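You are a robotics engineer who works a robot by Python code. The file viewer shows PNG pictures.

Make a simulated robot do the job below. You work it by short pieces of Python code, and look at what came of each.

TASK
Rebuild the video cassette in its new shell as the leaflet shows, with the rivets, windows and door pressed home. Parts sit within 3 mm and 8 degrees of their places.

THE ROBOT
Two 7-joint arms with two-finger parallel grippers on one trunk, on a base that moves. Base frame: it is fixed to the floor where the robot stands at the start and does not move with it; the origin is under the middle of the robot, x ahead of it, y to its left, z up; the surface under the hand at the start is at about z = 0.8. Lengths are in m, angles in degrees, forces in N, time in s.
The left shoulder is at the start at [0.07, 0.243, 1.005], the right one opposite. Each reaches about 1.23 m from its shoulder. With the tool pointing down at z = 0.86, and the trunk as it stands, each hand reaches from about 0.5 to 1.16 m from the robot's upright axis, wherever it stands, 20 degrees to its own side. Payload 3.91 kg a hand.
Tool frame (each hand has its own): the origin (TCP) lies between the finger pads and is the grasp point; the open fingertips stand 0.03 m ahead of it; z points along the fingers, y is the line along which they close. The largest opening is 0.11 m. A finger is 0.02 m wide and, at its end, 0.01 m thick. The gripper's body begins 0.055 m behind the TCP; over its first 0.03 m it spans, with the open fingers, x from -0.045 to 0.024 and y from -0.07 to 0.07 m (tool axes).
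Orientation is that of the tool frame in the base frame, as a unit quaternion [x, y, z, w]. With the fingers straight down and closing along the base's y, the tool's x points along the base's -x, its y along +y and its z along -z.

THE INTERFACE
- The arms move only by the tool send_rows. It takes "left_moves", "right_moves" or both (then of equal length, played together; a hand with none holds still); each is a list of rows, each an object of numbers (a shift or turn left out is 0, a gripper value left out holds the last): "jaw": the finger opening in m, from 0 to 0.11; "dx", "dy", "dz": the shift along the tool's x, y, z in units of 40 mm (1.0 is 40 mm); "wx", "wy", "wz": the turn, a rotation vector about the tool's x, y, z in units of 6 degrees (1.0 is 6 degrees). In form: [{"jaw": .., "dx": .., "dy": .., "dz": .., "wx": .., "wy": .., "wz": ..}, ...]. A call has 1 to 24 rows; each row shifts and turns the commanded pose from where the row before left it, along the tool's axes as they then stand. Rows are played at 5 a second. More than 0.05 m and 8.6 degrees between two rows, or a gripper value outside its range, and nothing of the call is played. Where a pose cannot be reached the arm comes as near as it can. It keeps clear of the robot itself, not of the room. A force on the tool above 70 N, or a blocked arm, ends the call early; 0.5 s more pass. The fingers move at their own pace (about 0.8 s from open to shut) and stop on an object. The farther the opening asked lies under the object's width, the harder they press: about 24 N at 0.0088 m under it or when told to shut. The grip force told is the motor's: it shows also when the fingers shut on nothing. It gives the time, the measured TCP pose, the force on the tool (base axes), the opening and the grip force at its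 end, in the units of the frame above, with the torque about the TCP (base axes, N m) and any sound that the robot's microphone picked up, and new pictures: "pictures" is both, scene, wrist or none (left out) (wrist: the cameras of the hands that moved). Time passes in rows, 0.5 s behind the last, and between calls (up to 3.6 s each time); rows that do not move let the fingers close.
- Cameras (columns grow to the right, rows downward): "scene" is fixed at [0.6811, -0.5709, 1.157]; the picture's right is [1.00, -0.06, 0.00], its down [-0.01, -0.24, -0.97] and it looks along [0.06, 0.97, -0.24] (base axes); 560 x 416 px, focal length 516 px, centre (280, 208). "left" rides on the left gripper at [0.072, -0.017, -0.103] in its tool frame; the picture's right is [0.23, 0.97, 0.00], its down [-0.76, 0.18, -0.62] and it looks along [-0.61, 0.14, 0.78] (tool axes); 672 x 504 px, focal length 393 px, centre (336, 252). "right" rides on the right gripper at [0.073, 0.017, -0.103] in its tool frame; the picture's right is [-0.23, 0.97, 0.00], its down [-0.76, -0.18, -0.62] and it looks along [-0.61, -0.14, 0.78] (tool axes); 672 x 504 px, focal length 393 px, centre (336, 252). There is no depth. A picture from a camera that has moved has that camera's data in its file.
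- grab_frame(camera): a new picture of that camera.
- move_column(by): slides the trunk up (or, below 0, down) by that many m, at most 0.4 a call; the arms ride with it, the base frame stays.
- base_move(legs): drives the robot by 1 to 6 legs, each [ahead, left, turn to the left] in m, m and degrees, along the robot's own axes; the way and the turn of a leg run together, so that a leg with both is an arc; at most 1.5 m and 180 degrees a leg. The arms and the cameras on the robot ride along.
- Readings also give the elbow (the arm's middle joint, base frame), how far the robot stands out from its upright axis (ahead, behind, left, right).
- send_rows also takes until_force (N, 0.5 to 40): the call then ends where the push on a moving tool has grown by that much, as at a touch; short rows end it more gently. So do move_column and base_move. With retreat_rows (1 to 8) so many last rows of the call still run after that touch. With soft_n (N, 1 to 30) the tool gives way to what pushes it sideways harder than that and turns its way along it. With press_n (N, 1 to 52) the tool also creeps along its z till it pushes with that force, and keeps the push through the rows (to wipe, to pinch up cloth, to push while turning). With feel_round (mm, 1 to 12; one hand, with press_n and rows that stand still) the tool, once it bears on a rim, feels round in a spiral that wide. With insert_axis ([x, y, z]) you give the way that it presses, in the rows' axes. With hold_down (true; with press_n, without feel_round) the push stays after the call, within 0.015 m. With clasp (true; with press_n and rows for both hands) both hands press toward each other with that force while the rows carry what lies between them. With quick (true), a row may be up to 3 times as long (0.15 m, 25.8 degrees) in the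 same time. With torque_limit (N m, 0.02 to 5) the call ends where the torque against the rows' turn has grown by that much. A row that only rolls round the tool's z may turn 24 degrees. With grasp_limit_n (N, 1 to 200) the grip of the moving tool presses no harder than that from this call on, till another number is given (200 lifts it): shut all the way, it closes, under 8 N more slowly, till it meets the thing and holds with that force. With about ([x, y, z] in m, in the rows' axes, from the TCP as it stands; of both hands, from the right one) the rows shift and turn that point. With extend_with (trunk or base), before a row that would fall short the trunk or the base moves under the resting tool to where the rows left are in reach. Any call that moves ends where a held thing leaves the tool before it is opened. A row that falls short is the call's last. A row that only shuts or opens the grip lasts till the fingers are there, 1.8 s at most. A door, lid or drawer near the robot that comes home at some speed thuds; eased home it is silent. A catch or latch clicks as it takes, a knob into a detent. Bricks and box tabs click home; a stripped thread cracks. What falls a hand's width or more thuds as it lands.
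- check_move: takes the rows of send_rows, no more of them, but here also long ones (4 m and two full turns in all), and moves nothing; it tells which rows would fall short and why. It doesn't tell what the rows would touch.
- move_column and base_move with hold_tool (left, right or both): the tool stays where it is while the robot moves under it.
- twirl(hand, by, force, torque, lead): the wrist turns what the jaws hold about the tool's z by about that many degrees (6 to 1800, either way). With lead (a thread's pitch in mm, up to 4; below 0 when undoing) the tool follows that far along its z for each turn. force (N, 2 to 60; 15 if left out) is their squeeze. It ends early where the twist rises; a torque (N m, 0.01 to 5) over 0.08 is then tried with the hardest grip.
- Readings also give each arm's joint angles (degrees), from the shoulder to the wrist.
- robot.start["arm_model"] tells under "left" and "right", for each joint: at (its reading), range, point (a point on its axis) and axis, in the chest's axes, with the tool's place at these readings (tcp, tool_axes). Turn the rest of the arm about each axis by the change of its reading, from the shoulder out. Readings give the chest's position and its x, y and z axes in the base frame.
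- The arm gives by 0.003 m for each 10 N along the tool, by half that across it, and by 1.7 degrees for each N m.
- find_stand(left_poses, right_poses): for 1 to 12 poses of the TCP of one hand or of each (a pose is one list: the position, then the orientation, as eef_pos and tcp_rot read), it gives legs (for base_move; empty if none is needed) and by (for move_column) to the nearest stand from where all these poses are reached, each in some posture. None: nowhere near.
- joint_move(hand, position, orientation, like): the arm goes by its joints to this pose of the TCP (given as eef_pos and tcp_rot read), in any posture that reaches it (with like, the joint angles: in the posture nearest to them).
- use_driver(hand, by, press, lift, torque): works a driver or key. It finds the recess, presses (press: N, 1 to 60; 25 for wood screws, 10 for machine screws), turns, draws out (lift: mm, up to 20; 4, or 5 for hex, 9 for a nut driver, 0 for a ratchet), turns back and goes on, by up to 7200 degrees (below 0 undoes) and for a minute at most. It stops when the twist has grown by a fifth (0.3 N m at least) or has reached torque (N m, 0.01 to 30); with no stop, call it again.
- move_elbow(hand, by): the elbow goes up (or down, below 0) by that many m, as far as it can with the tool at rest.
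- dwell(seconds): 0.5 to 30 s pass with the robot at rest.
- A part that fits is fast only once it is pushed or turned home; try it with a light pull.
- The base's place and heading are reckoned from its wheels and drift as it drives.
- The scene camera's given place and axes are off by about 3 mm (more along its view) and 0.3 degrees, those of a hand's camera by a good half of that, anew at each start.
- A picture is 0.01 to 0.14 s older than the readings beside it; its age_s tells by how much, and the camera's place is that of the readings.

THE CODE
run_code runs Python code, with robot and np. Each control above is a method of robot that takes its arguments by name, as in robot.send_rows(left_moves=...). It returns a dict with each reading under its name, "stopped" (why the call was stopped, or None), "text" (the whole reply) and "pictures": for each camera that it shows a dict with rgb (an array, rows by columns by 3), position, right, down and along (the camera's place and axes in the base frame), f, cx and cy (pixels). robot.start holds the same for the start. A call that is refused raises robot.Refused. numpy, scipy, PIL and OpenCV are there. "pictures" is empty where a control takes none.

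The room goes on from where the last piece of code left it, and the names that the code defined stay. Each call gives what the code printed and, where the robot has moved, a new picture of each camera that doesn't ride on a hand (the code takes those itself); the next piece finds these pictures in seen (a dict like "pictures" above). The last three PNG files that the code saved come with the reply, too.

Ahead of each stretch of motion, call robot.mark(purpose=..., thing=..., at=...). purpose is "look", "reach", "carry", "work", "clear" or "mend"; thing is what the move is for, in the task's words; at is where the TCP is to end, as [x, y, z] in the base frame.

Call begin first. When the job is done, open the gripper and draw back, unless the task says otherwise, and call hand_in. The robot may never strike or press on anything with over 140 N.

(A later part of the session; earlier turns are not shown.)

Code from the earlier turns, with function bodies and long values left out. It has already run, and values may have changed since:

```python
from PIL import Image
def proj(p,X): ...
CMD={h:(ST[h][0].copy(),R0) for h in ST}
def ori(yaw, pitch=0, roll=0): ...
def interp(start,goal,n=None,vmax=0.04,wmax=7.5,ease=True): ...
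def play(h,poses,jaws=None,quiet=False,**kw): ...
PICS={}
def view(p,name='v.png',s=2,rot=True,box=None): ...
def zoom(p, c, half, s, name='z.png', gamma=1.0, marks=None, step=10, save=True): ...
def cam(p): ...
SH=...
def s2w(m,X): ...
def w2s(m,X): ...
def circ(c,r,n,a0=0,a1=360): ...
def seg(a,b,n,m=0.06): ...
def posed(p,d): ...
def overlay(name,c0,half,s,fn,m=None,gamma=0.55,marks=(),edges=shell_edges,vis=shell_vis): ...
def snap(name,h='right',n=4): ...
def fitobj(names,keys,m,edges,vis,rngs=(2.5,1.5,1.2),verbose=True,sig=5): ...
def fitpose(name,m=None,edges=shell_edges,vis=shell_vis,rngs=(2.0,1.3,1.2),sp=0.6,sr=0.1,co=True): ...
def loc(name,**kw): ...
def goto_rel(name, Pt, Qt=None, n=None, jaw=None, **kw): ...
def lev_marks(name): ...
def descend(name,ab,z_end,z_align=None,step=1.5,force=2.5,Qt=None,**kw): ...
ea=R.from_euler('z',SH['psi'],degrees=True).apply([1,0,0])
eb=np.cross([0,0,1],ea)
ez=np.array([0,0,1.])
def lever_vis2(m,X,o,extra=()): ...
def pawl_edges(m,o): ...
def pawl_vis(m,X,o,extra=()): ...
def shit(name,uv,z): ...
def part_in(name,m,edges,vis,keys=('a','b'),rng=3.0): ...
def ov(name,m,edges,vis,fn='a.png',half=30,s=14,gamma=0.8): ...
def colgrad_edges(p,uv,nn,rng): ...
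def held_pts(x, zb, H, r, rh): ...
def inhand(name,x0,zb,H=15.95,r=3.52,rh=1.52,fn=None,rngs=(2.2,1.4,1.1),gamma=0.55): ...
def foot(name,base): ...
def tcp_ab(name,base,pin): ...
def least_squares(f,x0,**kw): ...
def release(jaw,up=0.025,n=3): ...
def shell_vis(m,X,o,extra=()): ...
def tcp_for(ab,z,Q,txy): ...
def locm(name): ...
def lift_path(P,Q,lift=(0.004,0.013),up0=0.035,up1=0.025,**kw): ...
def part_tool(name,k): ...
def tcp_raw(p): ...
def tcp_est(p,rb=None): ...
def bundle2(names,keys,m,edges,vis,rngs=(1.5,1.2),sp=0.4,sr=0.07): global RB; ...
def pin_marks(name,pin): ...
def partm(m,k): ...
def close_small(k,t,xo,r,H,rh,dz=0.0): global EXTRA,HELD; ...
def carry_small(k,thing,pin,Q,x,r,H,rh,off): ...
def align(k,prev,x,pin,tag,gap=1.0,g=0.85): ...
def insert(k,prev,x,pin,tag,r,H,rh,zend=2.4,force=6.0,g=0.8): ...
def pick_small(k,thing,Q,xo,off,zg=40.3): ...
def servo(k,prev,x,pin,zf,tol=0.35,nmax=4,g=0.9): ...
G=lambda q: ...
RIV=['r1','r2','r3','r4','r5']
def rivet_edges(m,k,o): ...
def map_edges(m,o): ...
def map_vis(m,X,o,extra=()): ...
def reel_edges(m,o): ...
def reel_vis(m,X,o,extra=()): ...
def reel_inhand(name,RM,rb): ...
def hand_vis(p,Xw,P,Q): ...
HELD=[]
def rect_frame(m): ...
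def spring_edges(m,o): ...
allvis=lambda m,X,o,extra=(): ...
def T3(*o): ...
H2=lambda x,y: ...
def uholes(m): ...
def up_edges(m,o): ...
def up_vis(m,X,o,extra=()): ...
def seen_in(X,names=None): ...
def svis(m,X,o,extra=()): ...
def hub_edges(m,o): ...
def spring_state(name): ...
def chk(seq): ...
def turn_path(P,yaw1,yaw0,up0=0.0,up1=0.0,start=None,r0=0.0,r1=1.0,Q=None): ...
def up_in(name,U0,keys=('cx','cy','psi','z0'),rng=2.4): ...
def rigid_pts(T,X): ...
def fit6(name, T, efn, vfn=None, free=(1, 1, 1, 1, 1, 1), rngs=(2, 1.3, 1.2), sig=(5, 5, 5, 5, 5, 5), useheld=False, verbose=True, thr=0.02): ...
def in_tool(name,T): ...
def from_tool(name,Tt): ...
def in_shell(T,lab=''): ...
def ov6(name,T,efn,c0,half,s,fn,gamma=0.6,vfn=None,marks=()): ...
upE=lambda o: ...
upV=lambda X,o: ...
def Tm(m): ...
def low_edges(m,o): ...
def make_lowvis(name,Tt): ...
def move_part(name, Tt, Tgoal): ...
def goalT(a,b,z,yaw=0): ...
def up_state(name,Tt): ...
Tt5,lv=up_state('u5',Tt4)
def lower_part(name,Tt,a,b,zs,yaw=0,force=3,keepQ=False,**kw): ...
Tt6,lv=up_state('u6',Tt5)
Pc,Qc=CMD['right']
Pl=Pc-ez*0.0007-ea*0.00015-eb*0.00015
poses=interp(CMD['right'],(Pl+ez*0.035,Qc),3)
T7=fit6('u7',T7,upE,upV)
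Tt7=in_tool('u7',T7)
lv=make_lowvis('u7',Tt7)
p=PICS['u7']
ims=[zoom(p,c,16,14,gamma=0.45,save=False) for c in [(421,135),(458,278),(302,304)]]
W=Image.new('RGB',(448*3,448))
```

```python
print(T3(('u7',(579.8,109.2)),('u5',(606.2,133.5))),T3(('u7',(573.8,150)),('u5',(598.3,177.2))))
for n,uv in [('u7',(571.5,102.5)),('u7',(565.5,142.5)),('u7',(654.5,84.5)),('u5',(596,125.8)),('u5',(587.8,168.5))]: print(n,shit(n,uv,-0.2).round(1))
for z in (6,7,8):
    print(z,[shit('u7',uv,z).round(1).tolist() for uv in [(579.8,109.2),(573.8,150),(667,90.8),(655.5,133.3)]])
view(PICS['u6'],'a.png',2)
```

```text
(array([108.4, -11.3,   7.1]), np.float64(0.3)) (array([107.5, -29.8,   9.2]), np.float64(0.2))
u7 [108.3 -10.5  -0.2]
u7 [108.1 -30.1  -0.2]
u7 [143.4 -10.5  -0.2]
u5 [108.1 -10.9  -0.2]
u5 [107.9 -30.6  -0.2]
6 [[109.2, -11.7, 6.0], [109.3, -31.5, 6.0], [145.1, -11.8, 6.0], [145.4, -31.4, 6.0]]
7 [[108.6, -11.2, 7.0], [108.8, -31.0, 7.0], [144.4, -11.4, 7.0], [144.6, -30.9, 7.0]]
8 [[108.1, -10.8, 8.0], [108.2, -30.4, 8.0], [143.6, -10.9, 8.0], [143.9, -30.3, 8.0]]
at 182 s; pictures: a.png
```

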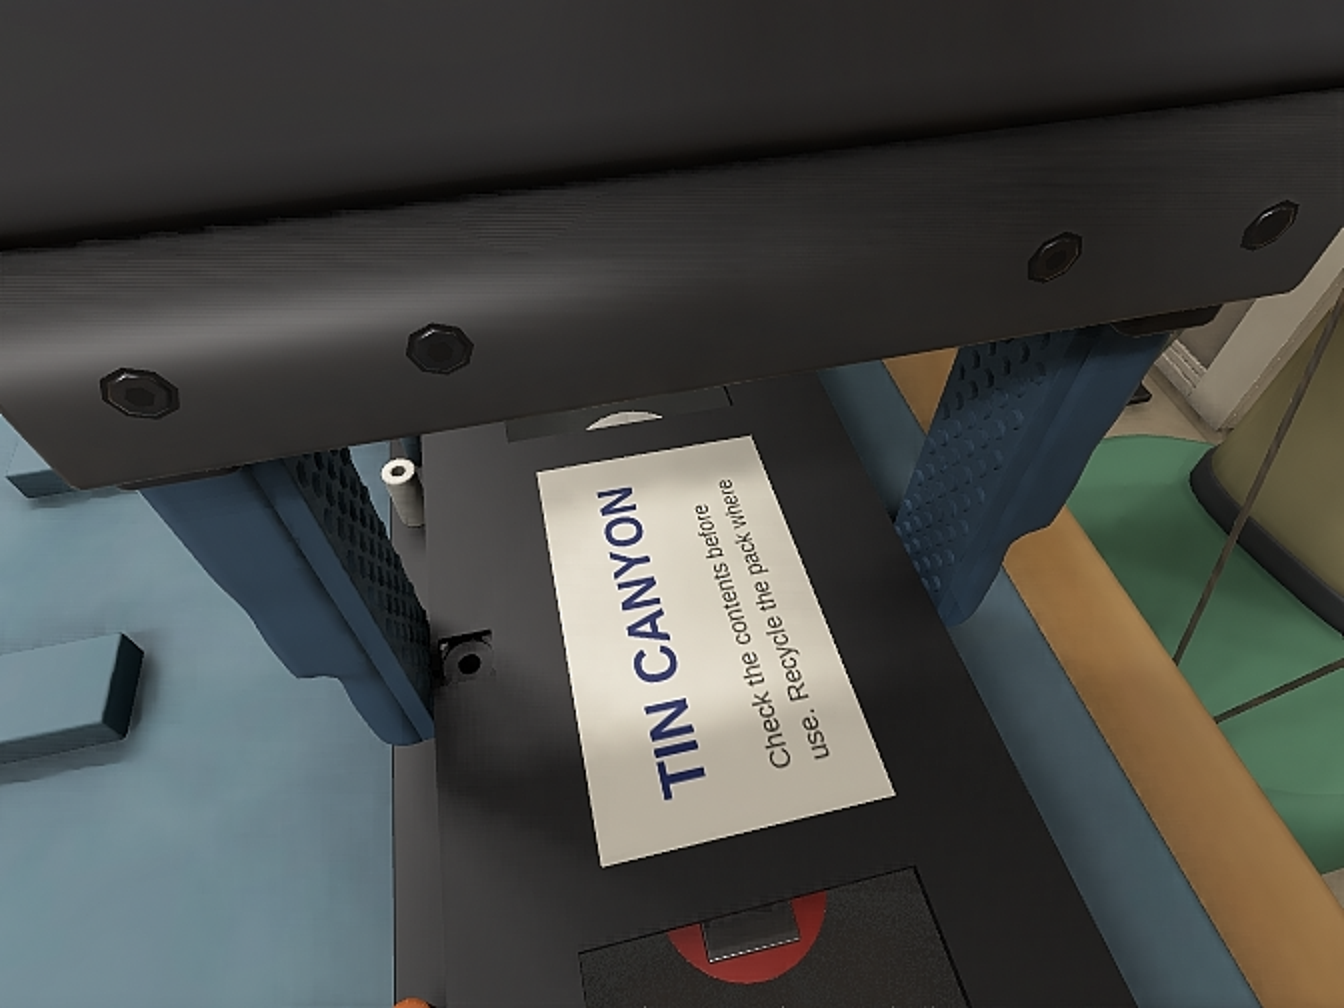

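```python
def box_edges(a0,a1,b0,b1,z0,z1,o,n=(14,8)):
    E=[]
    for z,top in ((z1,True),(z0,False)):
        for (pa,pb,vis_,k) in [((a0,b0),(a1,b0),o[1]<b0,0),((a0,b1),(a1,b1),o[1]>b1,0),((a0,b0),(a0,b1),o[0]<a0,1),((a1,b0),(a1,b1),o[0]>a1,1)]:
            X,T=seg(pa+(z,),pb+(z,),n[k],0.1)
            if not(top or vis_): X=X+[0,0,-500.]
            E.append((X,T))
    return np.vstack([e[0] for e in E]),np.vstack([e[1] for e in E])
SH.update(Ba0=108.0,Ba1=143.6,Bb0=-30.7,Bb1=-11.0,BH=7.8,Cb0=-92.0,Cb1=-72.0)
def blk_edges(m,o):
    E=[box_edges(m['Ba0'],m['Ba1'],m['Bb0'],m['Bb1'],-0.2,m['BH'],o),box_edges(m['Ba0'],m['Ba1'],m['Cb0'],m['Cb1'],-0.2,m['BH'],o)]
    return np.vstack([e[0] for e in E]),np.vstack([e[1] for e in E])
blk_vis=lambda m,X,o,extra=():X[:,2]>-100
print(shit('sp7',(672-237/2,504-484/2),7.8),shit('sp7',(672-228/2,504-530/2),7.8),shit('sp7',(672-88/2,504-562/2),7.8))
```

```text
[106.8429 -99.7344   7.8   ] [107.6412 -82.9536   7.8   ] [142.8374 -80.8126   7.8   ]
at 182 s; pictures: none, as the robot has not moved
```

```python
SH.update(Cb0=-100.7,Cb1=-81.0)
B=dict(SH); fitobj(['u4','u5','u6','sp7'][:3],['Ba0','Bb0','Bb1','BH','Cb1'],B,blk_edges,blk_vis,rngs=(2.5,1.5,1.2))
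SH.update({k:B[k] for k in ['Ba0','Bb0','Bb1','BH','Cb1']}); SH['Ba1']=SH['Ba0']+35.6; SH['Cb0']=SH['Cb1']-(SH['Bb1']-SH['Bb0'])
def front_edges(m,o):
    E=[blk_edges(m,o),seg((m['Af'],-75,m['Tf']),(m['Af'],75,m['Tf']),40),circ((50.2,-52,18.35),3.55,20),circ((50.2,52,18.35),3.55,20),circ((48,-71,17.9),3.75,20)]
    return np.vstack([e[0] for e in E]),np.vstack([e[1] for e in E])
for n in ['u6','u7']:
    p=PICS[n]; Tt_=in_tool(n,from_tool(n,Tt6 if n=='u6' else Tt7))
    fitpose(n,edges=front_edges,vis=blk_vis,co=False)
    in_shell(from_tool(n,Tt_),'upper')
    Hh=dict(SH); Hh.update(a=0.0,b=45.25,zb=19.45,r=12.92)
    c=cam(p); o=w2s(SH,c['position'])[0]
    hv=lambda m,X,o,extra=():X[:,1]>52
    fitobj([n],['a','b'],Hh,hub_edges,hv,rngs=(3.5,2,1.2))
    T=fit6(n,goalT(0,0,12.5),upE,upV,rngs=(3,2,1.2),free=(1,1,1,0,0,1)); in_shell(T,'level')
overlay('u7',(520,150),(150,150),4,'a.png',SH,0.6,edges=front_edges,vis=blk_vis)
```

```text
{'Ba0': 107.92, 'Bb0': -30.37, 'Bb1': -10.94, 'BH': 8.18, 'Cb1': -81.1} [(49, np.float64(0.11)), (47, np.float64(0.07)), (36, np.float64(0.17))]
u6 n 62 med 0.15 d [ 0.49 -1.3   0.56 -0.03  0.   -0.02] | tcp(shell) [-1.52  0.01 46.22] rot [-0.54 -0.14 89.69] | tcp-cmd [-0.04 -0.34  0.31]
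upper at [ 0.22  0.1  12.69] rot [ 0.4  -0.39  0.14]
{'a': 0.22, 'b': 44.97} [(16, np.float64(0.09))]
u6 n 151 med 0.12 x [ 0.13 -0.1  -0.    0.23]
level at [ 0.13 -0.1  12.5 ] rot [0.   0.   0.23]
u7 n 128 med 0.15 d [ 0.1   0.1  -0.48  0.02  0.   -0.01] | tcp(shell) [-2.63 -1.03 80.05] rot [-0.55 -0.18 89.72] | tcp-cmd [-0.77 -1.43 -0.16]
upper at [-0.84 -0.33 12.45] rot [ 0.47 -0.05  0.18]
{'a': 0.09, 'b': 45.08} [(6, np.float64(0.07))]
u7 n 213 med 0.28 x [-0.95 -0.56 -0.57  0.32]
level at [-0.95 -0.56 11.93] rot [0.   0.   0.32]
a.png origin 370 0 scale 4
at 182 s; pictures: a.png
```

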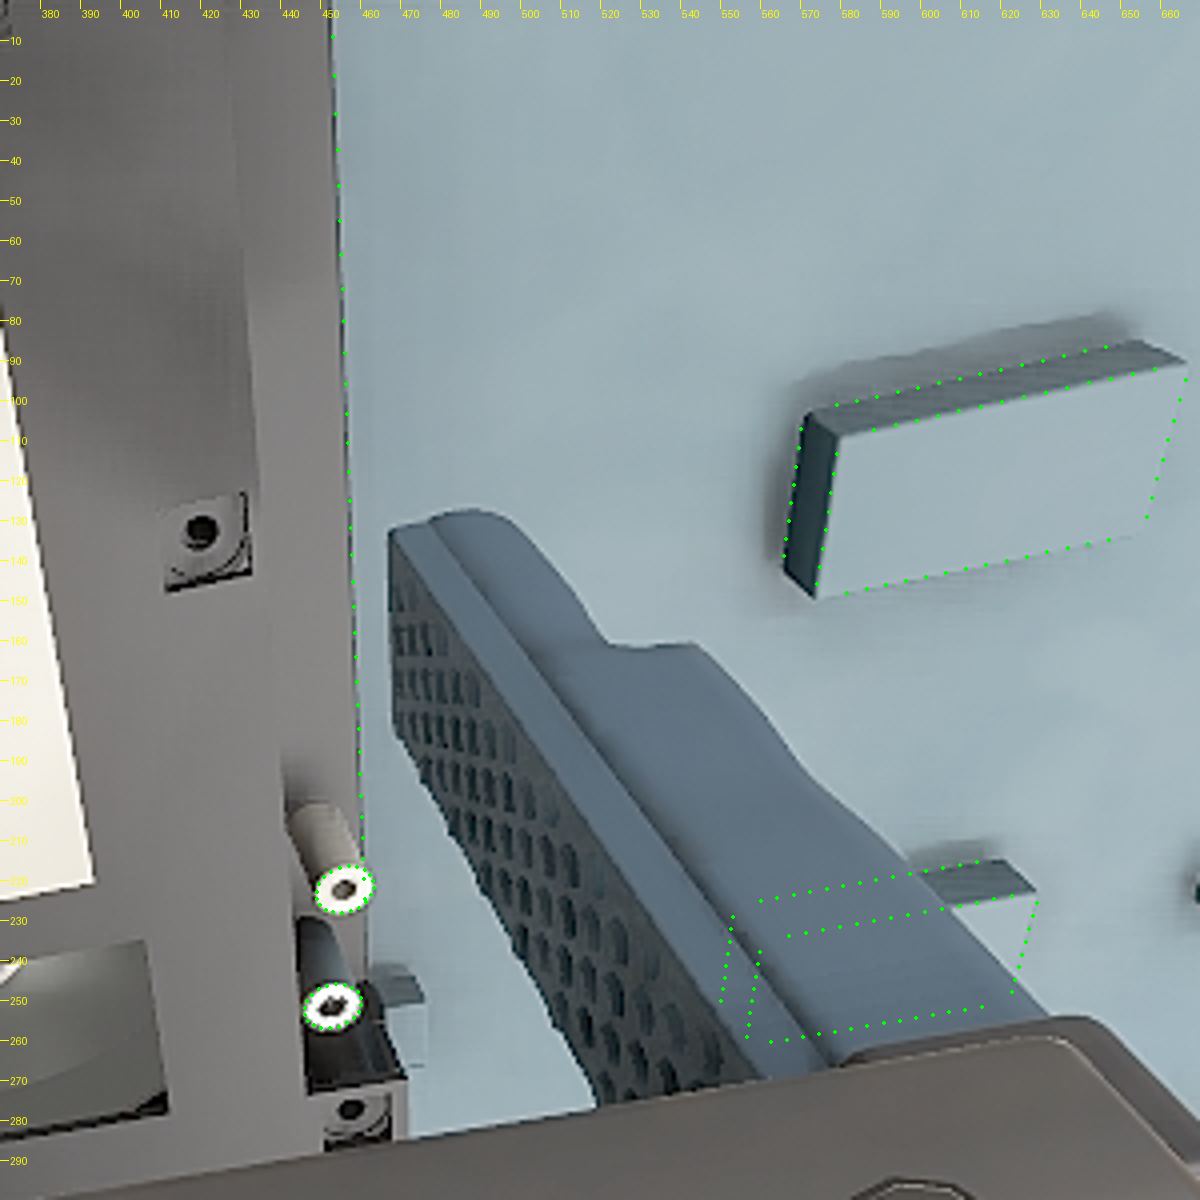

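```python
robot.mark(purpose='mend',thing='upper shell',at=[float(v) for v in s2w(SH,[4.0,0,37])[0]])
p=PICS['u7']; P,Q=p['pose']; Pc,Qc=p['cmd']; off=Pc-P
Qn=(ori(SH['psi']-90)*Q.inv())*Qc
poses=[(s2w(SH,[a,0,z])[0]+off,Qn) for a,z in [(-2.2,70),(-1.5,56),(-0.8,44),(0,38.5),(1.0,37.3)]]
r=play('right',poses)
def both_state(name,T0):
    snap(name); p=PICS[name]; p['d']=np.zeros(6); p['pose']=posed(p,p['d'])
    fitpose(name,edges=front_edges,vis=blk_vis)
    T=fit6(name,T0,upE,upV,rngs=(3,2,1.2),free=(1,1,1,0,0,1)); in_shell(T,'upper (level)')
    P,Q=p['pose']; w=p['w']*500; print('rear pad at',w2s(SH,P+Q.apply([0,(-w-0.25)/1000,0.02]))[0].round(2)); return T
T8=both_state('u8',goalT(-0.9,-0.5,12,0.25))
view(PICS['u8'],'a.png',2); zoom(PICS['u8'],proj(cam(PICS['u8']),s2w(SH,[37,0,21]))[0],18,20,'b.png',0.45)
```

```text
t 183.6 stopped None pos [0.5984, 0.3973, 0.8441] rot [0.615, 0.789, 0.002, 0.002] F [0.0, 0.6, -0.6] T [0.0, 0.0, 0.03] w 0.1005 gf 0.0
    ["right joints allow a turn about the tool's z of: [170.0, -170.0]"]
u8 n 61 med 0.13 d [ 0.57 -0.57  0.31  0.03  0.   -0.03] | tcp(shell) [ 1.76 -0.2  37.6 ] rot [-0.23 -0.11 89.71] | tcp-cmd [ 0.02 -1.44  0.15]
u8 n 139 med 0.12 x [ 0.16 -0.13  0.69 -0.  ]
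upper (level) at [-0.74 -0.63 12.69] rot [0.   0.   0.25]
rear pad at [-48.66  -0.42  17.41]
b.png origin 413 167 scale 20
at 184 s; pictures: scene, a.png, b.png
```

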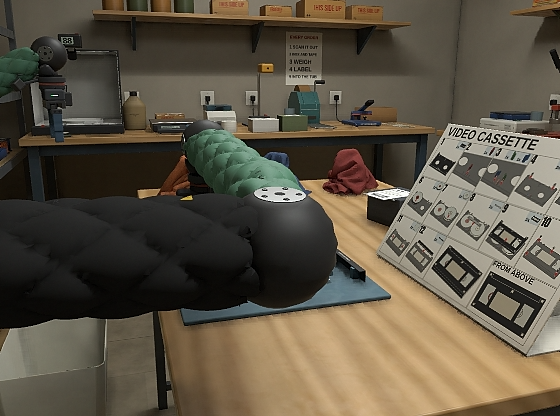

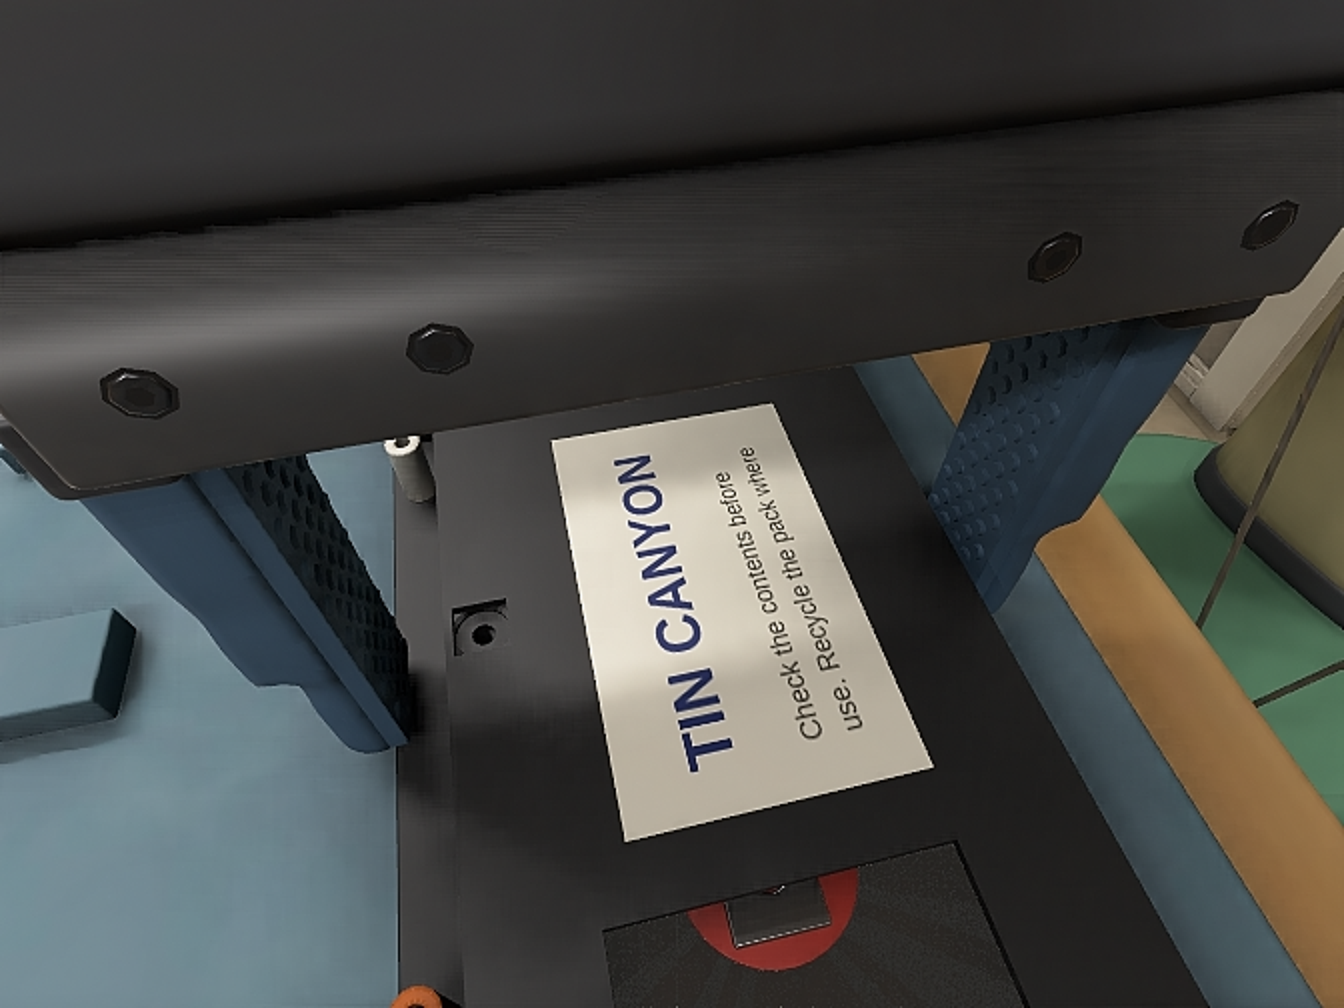

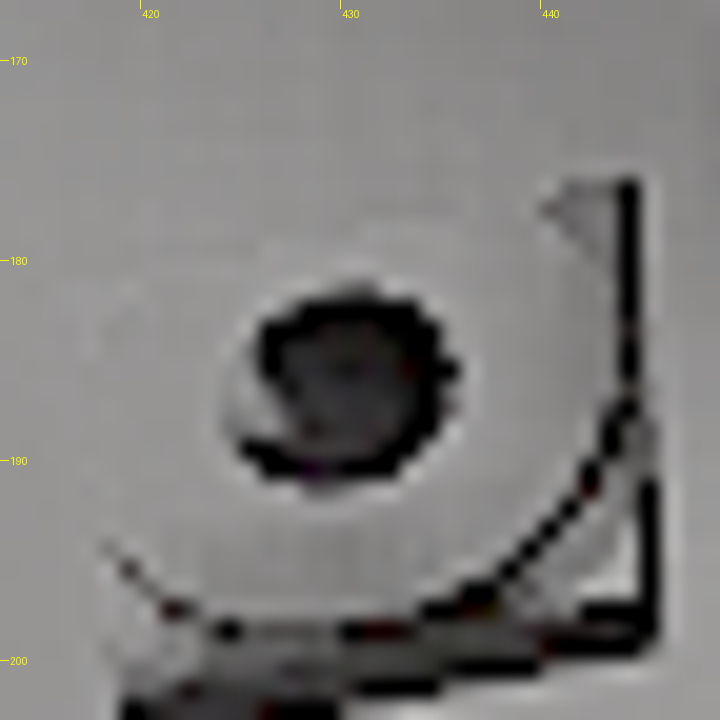

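```python
Pc,Qc=CMD['right']
poses=[(Pc+(ea*a+eb*b)/1000,Qc) for a,b in [(0.8,0),(1.4,0.05),(1.8,0.3),(2.15,0.55),(2.45,0.75)]]
r=play('right',poses,until_force=2.5)
T9=both_state('u9',goalT(-0.2,-0.3,12.5,0.2))
zoom(PICS['u9'],proj(cam(PICS['u9']),s2w(SH,[37,0,21]))[0],18,20,'b.png',0.45)
```

```text
t 184.8 stopped None pos [0.5988, 0.3993, 0.8428] rot [0.615, 0.789, 0.002, 0.002] F [-0.1, -0.5, 0.2] T [0.03, 0.04, -0.02] w 0.1006 gf 0.3
    ["right joints allow a turn about the tool's z of: [170.0, -170.0]"]
u9 n 61 med 0.16 d [ 1.13 -0.4   0.73  0.03 -0.03 -0.01] | tcp(shell) [ 3.4   0.89 36.63] rot [-0.33 -0.19 89.73] | tcp-cmd [-0.85 -1.31 -0.82]
u9 n 143 med 0.14 x [-0.11 -0.22 -0.2   0.03]
upper (level) at [-0.31 -0.52 12.3 ] rot [0.   0.   0.23]
rear pad at [-47.04   0.68  16.34]
b.png origin 409 172 scale 20
at 185 s; pictures: scene, b.png
```

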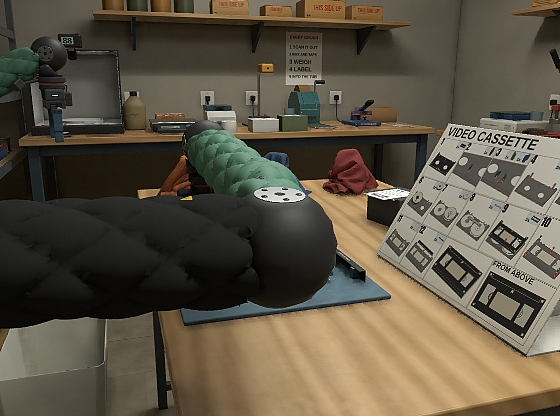

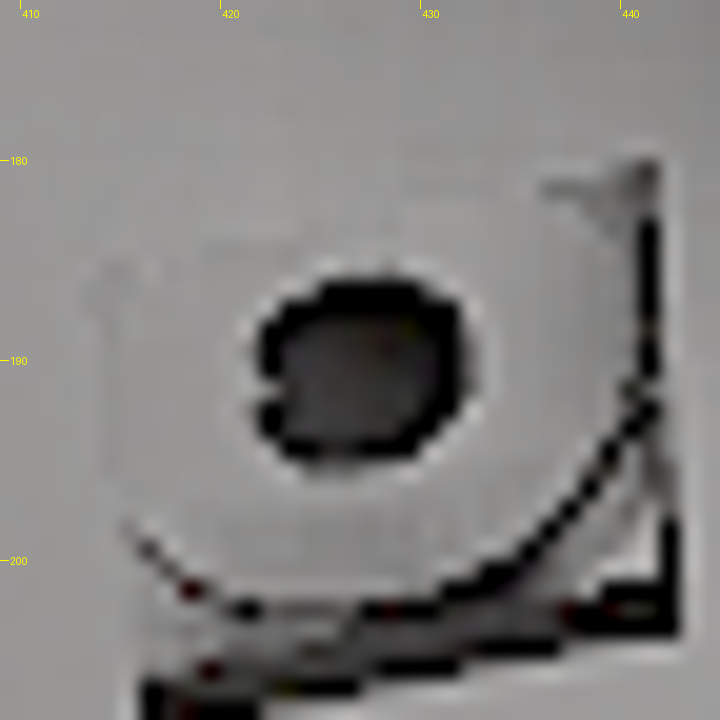

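```python
Pc,Qc=CMD['right']
poses=[(Pc+(ea*a+eb*b)/1000,Qc) for a,b in [(0.3,0.3),(0.55,0.55)]]
r=play('right',poses,until_force=2.5)
T10=both_state('u10',goalT(0,-0.2,12.4,0.2))
zoom(PICS['u10'],proj(cam(PICS['u10']),s2w(SH,[37,0,21]))[0],18,20,'b.png',0.45)
```

```text
t 185.4 stopped None pos [0.599, 0.3995, 0.843] rot [0.615, 0.789, 0.002, 0.002] F [-0.5, 0.1, -0.6] T [-0.02, 0.0, -0.02] w 0.1003 gf 0.4
    ["right joints allow a turn about the tool's z of: [170.0, -170.0]"]
u10 n 59 med 0.16 d [ 0.86 -0.04  0.94  0.03 -0.06 -0.06] | tcp(shell) [ 3.44  1.39 37.04] rot [-0.34 -0.2  89.78] | tcp-cmd [-1.32 -1.48 -0.41]
u10 n 140 med 0.12 x [-0.35  0.1   0.31  0.01]
upper (level) at [-0.35 -0.1  12.71] rot [0.   0.   0.21]
rear pad at [-46.84   1.23  16.74]
b.png origin 409 172 scale 20
at 185 s; pictures: scene, b.png
```

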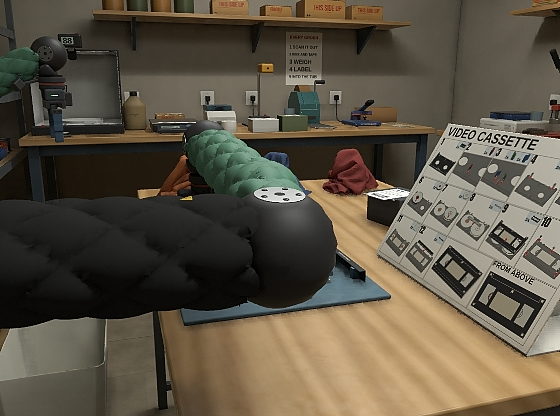

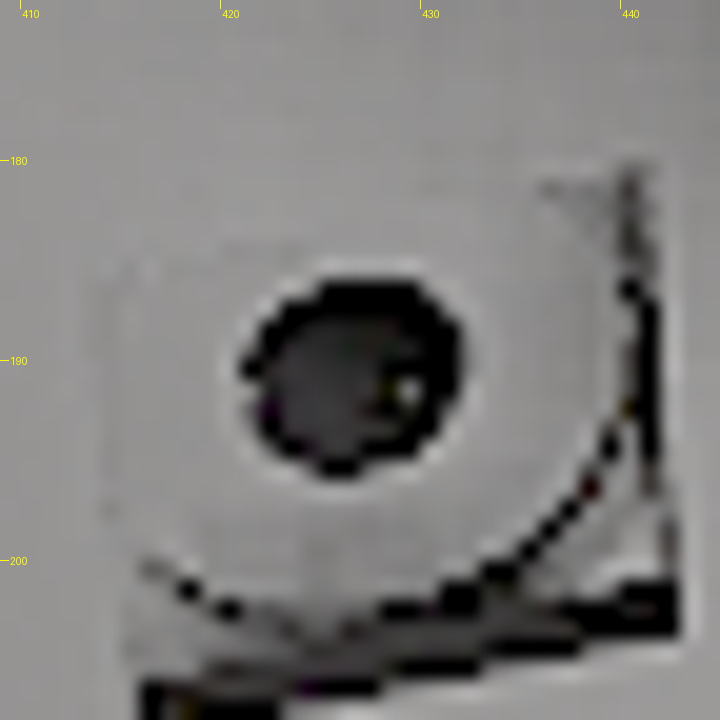

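```python
Pc,Qc=CMD['right']
poses=[(Pc+(ea*a+eb*b)/1000,Qc) for a,b in [(0.25,0.05),(0.5,0.1)]]
r=play('right',poses,until_force=2.5)
T11=both_state('u11',goalT(0,-0.2,12.4,0.2))
zoom(PICS['u11'],proj(cam(PICS['u11']),s2w(SH,[37,0,21]))[0],18,20,'b.png',0.45)
view(PICS['g1_2'],'a.png',2); view(PICS['g2_1'],'c.png',2)
```

```text
t 186.1 stopped None pos [0.5998, 0.3987, 0.8428] rot [0.615, 0.789, 0.001, 0.001] F [-1.9, -0.6, 1.3] T [-0.03, 0.08, 0.02] w 0.1008 gf 0.7
    ["right joints allow a turn about the tool's z of: [170.0, -170.0]"]
u11 n 49 med 0.17 d [ 0.25 -0.61  0.06  0.03  0.02 -0.15] | tcp(shell) [ 3.91  0.8  36.15] rot [-0.17 -0.02 89.85] | tcp-cmd [-1.19 -2.16 -1.31]
u11 n 142 med 0.19 x [-0.05 -0.11 -0.31  0.03]
upper (level) at [-0.05 -0.31 12.09] rot [0.   0.   0.23]
rear pad at [-46.7    0.7   16.04]
b.png origin 408 172 scale 20
at 186 s; pictures: scene, b.png, a.png, c.png
```

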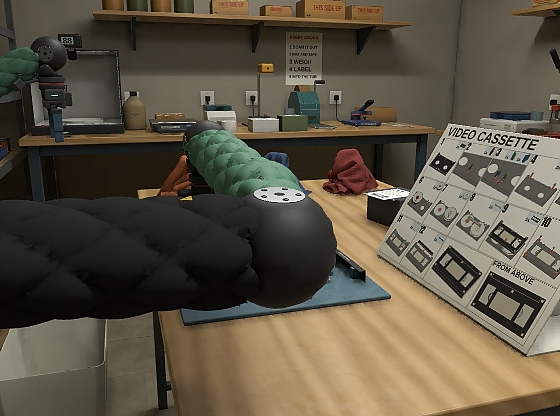

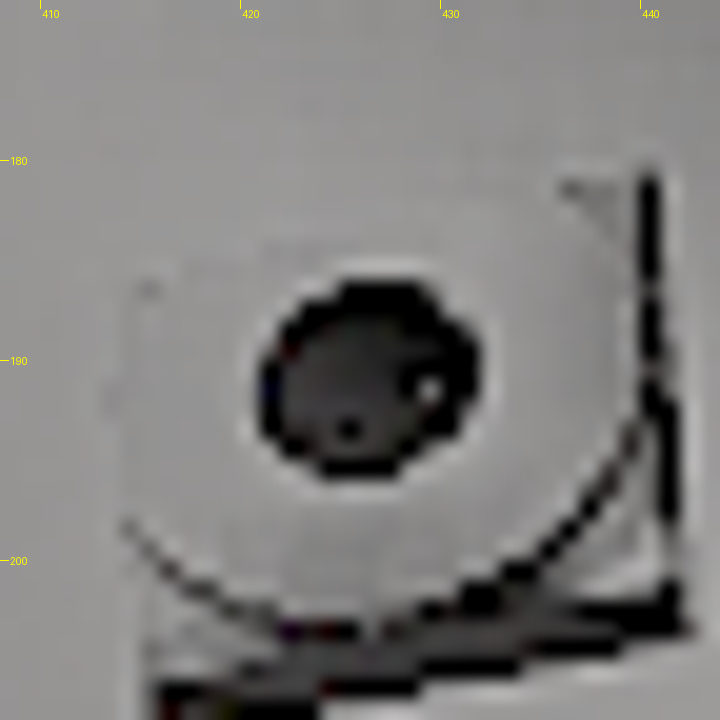

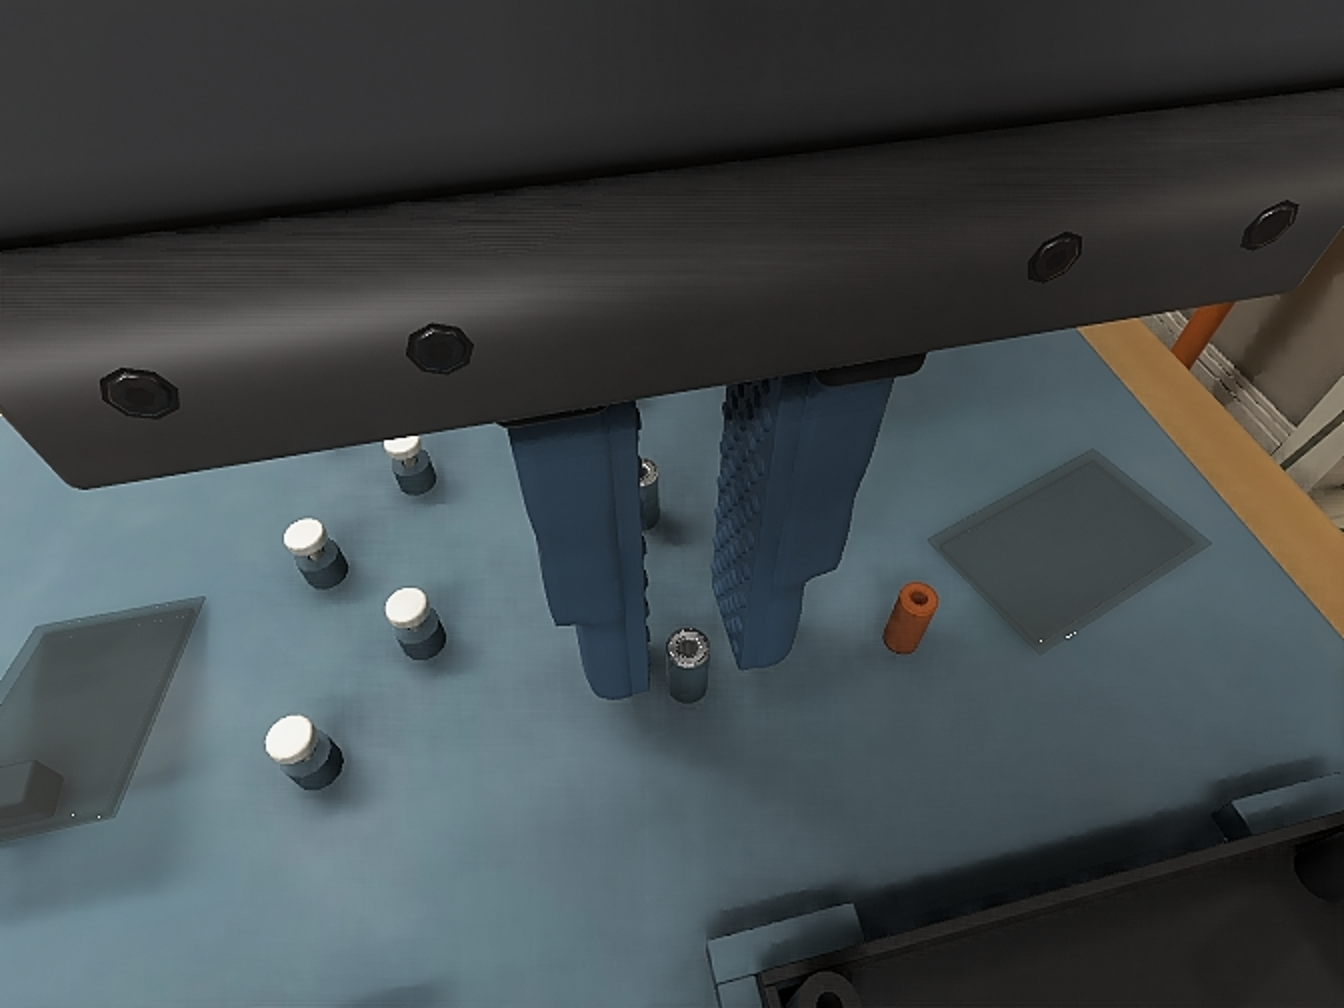

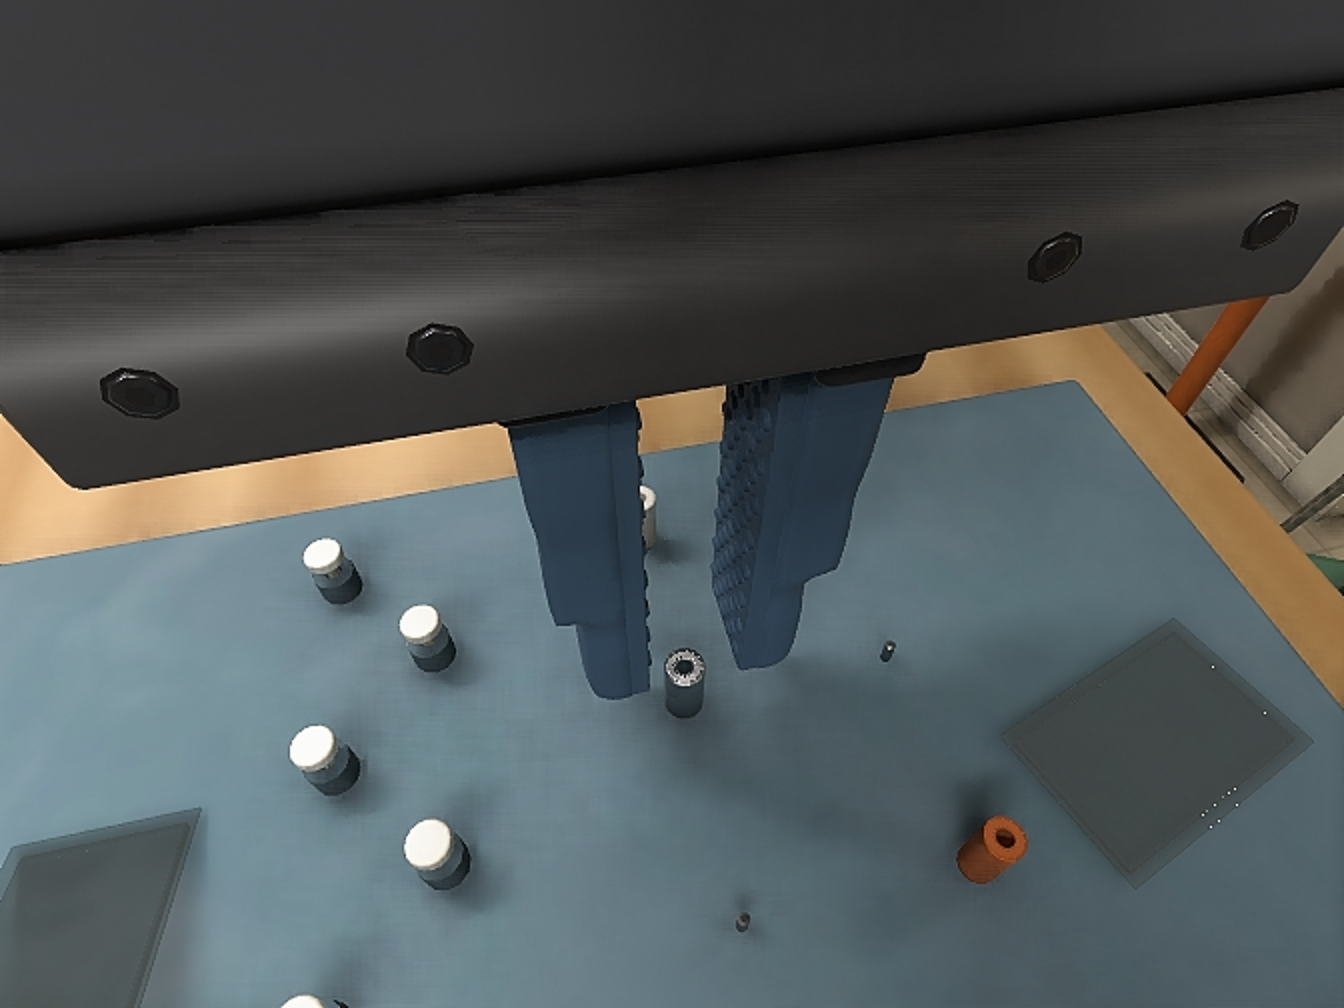

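```python
lst=[]
for k in RIV:
    for o in seen_in([[SH[k+'_a'],SH[k+'_b'],8]]):
        c=cam(PICS[o[0]]); d=s2w(SH,[SH[k+'_a'],SH[k+'_b'],8])[0]-c['position']; ang=np.degrees(np.arccos(-d[2]/np.linalg.norm(d)))
        lst.append((o[2],round(ang),k,o[0],o[1][0]))
lst=[l for l in lst if l[1]>=30]; lst.sort(); print(lst[:14])
W=Image.new('RGB',(1344,896))
for i,l in enumerate([l for l in lst if l[1]>=38][:6]):
    im=zoom(PICS[l[3]],l[4],16,14,gamma=0.8,save=False).rotate(180); W.paste(im,(448*(i%3),448*(i//3))); print(l)
W.save('a.png')
```

```text
[(158, 32, 'r1', 'g1_3', [525.0, 131.0]), (159, 33, 'r5', 'white_3', [524.0, 144.0]), (160, 32, 'r1', 'g1_2', [521.0, 129.0]), (160, 33, 'r3', 'g2_3', [523.0, 146.0]), (160, 33, 'r5', 'white_2', [525.0, 144.0]), (161, 33, 'r3', 'g2_2', [518.0, 143.0]), (163, 35, 'r2', 'g1_3', [468.0, 196.0]), (165, 35, 'r2', 'g1_2', [465.0, 194.0]), (166, 36, 'r4', 'g2_3', [468.0, 208.0]), (167, 36, 'r4', 'g2_2', [464.0, 205.0]), (169, 31, 'r5', 'white_1', [512.0, 132.0]), (170, 30, 'r3', 'g2_1', [511.0, 125.0]), (174, 32, 'r2', 'g1_1', [454.0, 178.0]), (175, 33, 'r4', 'g2_1', [459.0, 186.0])]
(178, 40, 'r1', 'orange_2b', [651.0, 99.0])
(178, 40, 'r2', 'orange_2b', [579.0, 169.0])
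(178, 41, 'r1', 'orange_2c', [655.0, 100.0])
(178, 41, 'r2', 'orange_2c', [582.0, 170.0])
(178, 41, 'r2', 'orange_3', [586.0, 171.0])
(179, 40, 'r1', 'orange_2', [649.0, 99.0])
at 186 s; pictures: a.png
```

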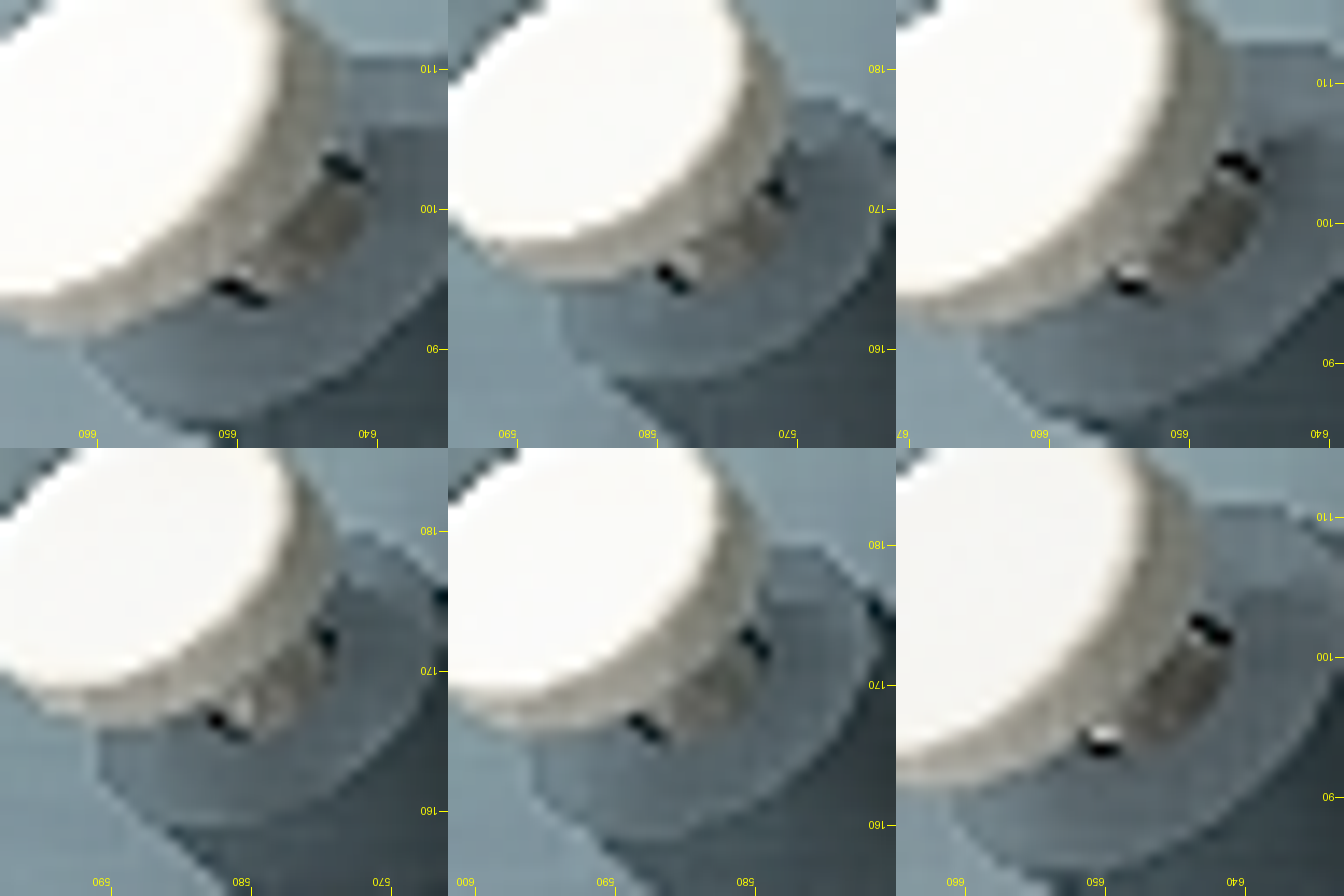

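```python
cands=seen_in([[160,-150,8]]); print(cands)
print(T3(('g1_2',H2(205,597)),('g2_1',H2(201,808))),T3(('g1_2',H2(38,627)),('g2_1',H2(12,846))))
for z in (0,5,10): print(z,shit('g1_2',H2(117,818),z).round(1))
view(PICS['g1_1'],'a.png',2); view(PICS['sh1'],'b.png',2)
```

```text
[('g1_1', [[602.0, 107.0]], 185), ('g1_2', [[623.0, 120.0]], 176), ('g1_3', [[629.0, 122.0]], 174), ('g2_4', [[586.0, 255.0]], 234), ('g2_10', [[583.0, 253.0]], 235)]
(array([174.5, -12.2, 231.8]), np.float64(33.9)) (array([196.4, -20.2, 223.5]), np.float64(48.4))
0 [-166.7 -278.9    0. ]
5 [-158.4 -272.     5. ]
10 [-150. -265.   10.]
at 186 s; pictures: a.png, b.png
```

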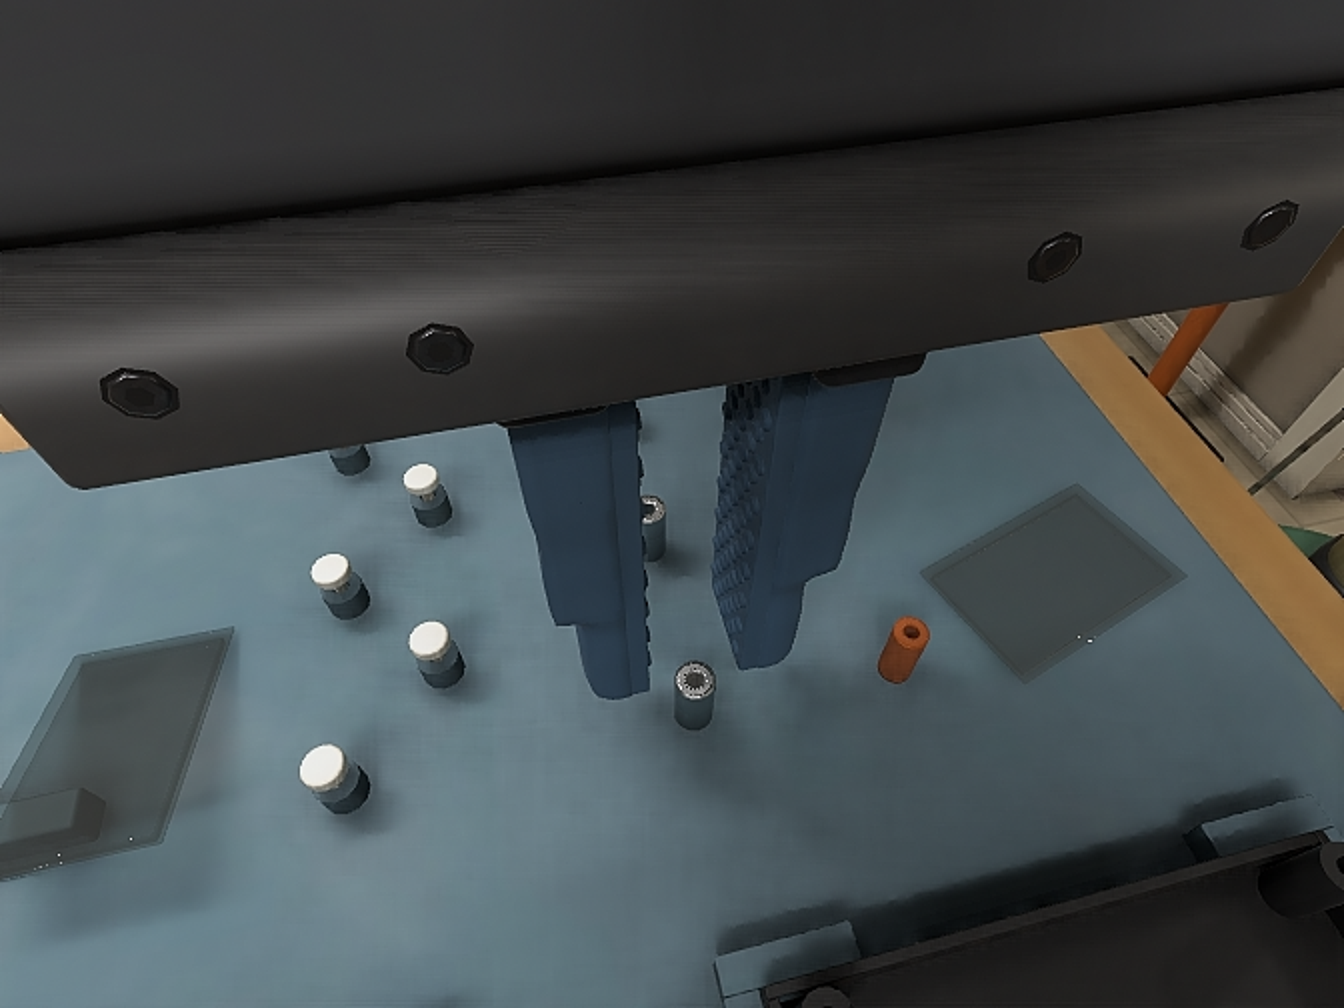

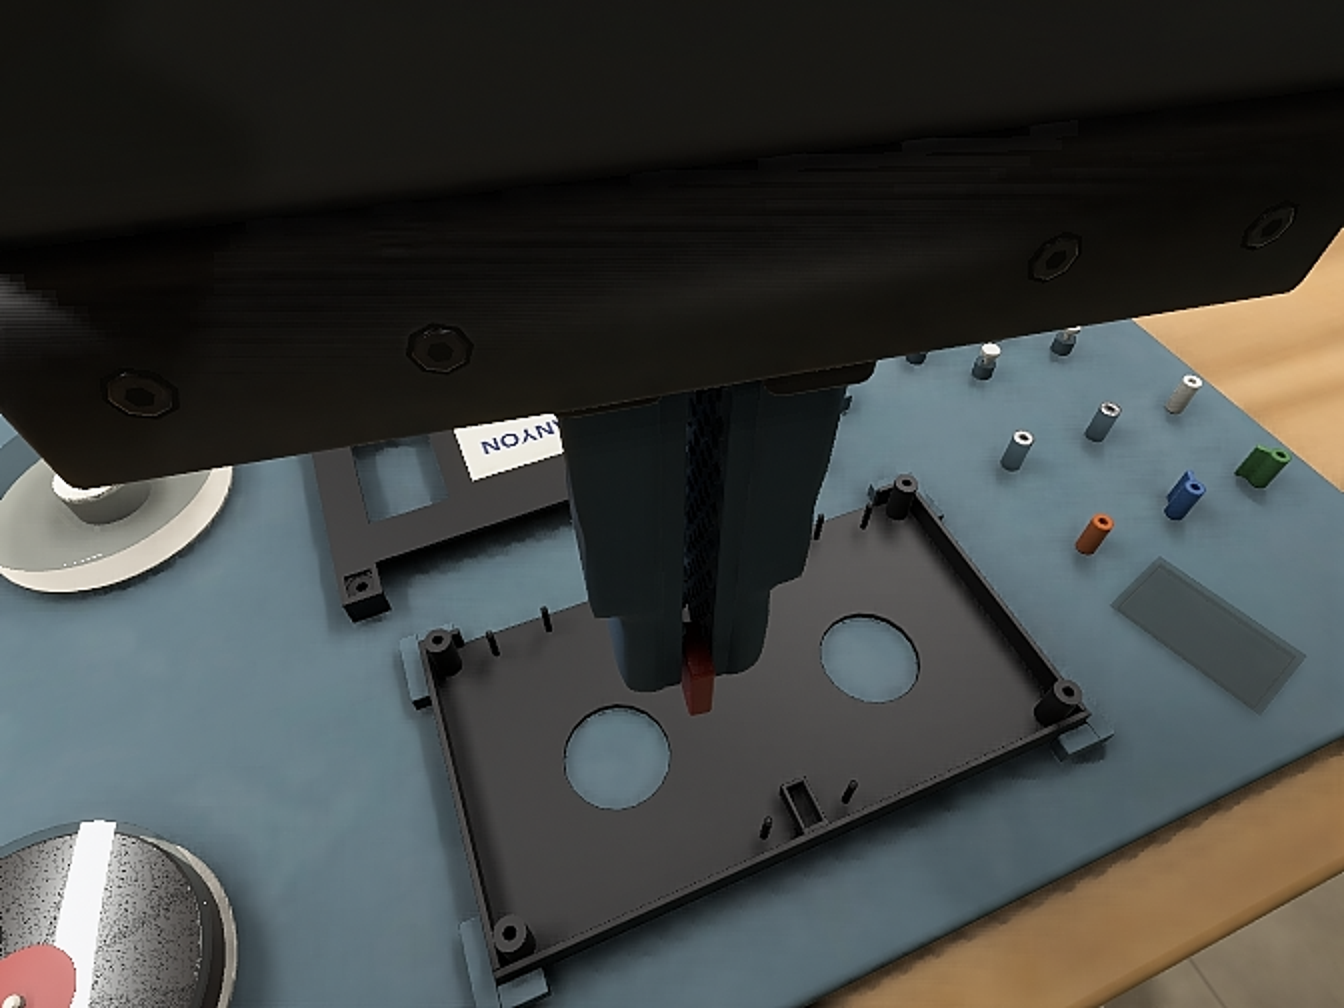

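```python
V=lambda x,y:(672-x/2,504-y/2)
for n in ['g1_1','g1_2','g2_1','sh1']: print(n,'pose' in PICS[n],PICS[n].get('d'))
print('W2',T3(('g1_2',V(205,597)),('g2_1',V(201,808)),('g1_1',V(234,627))),T3(('g1_2',V(38,627)),('g2_1',V(12,846)),('g1_1',V(77,656))),T3(('g1_2',V(117,818)),('g1_1',V(163,843))))
for z in (0,5,10): print(z,shit('g1_2',V(117,818),z).round(1))
c1=[T3(('g1_2',V(*a)),('g2_1',V(*b)),('sh1',V(*c))) for a,b,c in [((928,541),(1001,736),(1160,557)),((1094,448),(1174,618),(1306,656)),((1212,543),(1313,741),(1260,713)),((1043,654),(1136,888),(1110,606))]]
for c in c1: print(c)
print([np.linalg.norm(c1[i][0]-c1[(i+1)%4][0]).round(1) for i in range(4)])
```

```text
g1_1 True [-0.7873  1.03   -0.6438  0.0794  0.1387 -0.2015]
g1_2 True [-0.161  -0.0168  0.7563  0.0363  0.0216 -0.0542]
g2_1 True [ 0.3711  0.27    0.2212  0.022  -0.0251  0.0177]
sh1 True [-0.3391 -0.627   0.0562 -0.0766 -0.0601 -0.0448]
W2 (array([ 150. , -187.6,    1.3]), np.float64(0.3)) (array([ 183.4, -188.6,    0.4]), np.float64(0.7)) (array([ 152.1, -137.9,   12.7]), np.float64(0.0))
0 [ 159.7 -143.6    0. ]
5 [ 156.7 -141.3    5. ]
10 [ 153.7 -139.1   10. ]
(array([  -5. , -165.4,    2.1]), np.float64(0.4))
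(array([ -55.2, -181.2,    2.6]), np.float64(0.3))
(array([ -64.6, -150. ,    2.9]), np.float64(0.3))
(array([ -14.9, -134.1,    2.3]), np.float64(0.7))
[np.float64(52.6), np.float64(32.6), np.float64(52.2), np.float64(32.8)]
at 186 s; pictures: none, as the robot has not moved
```

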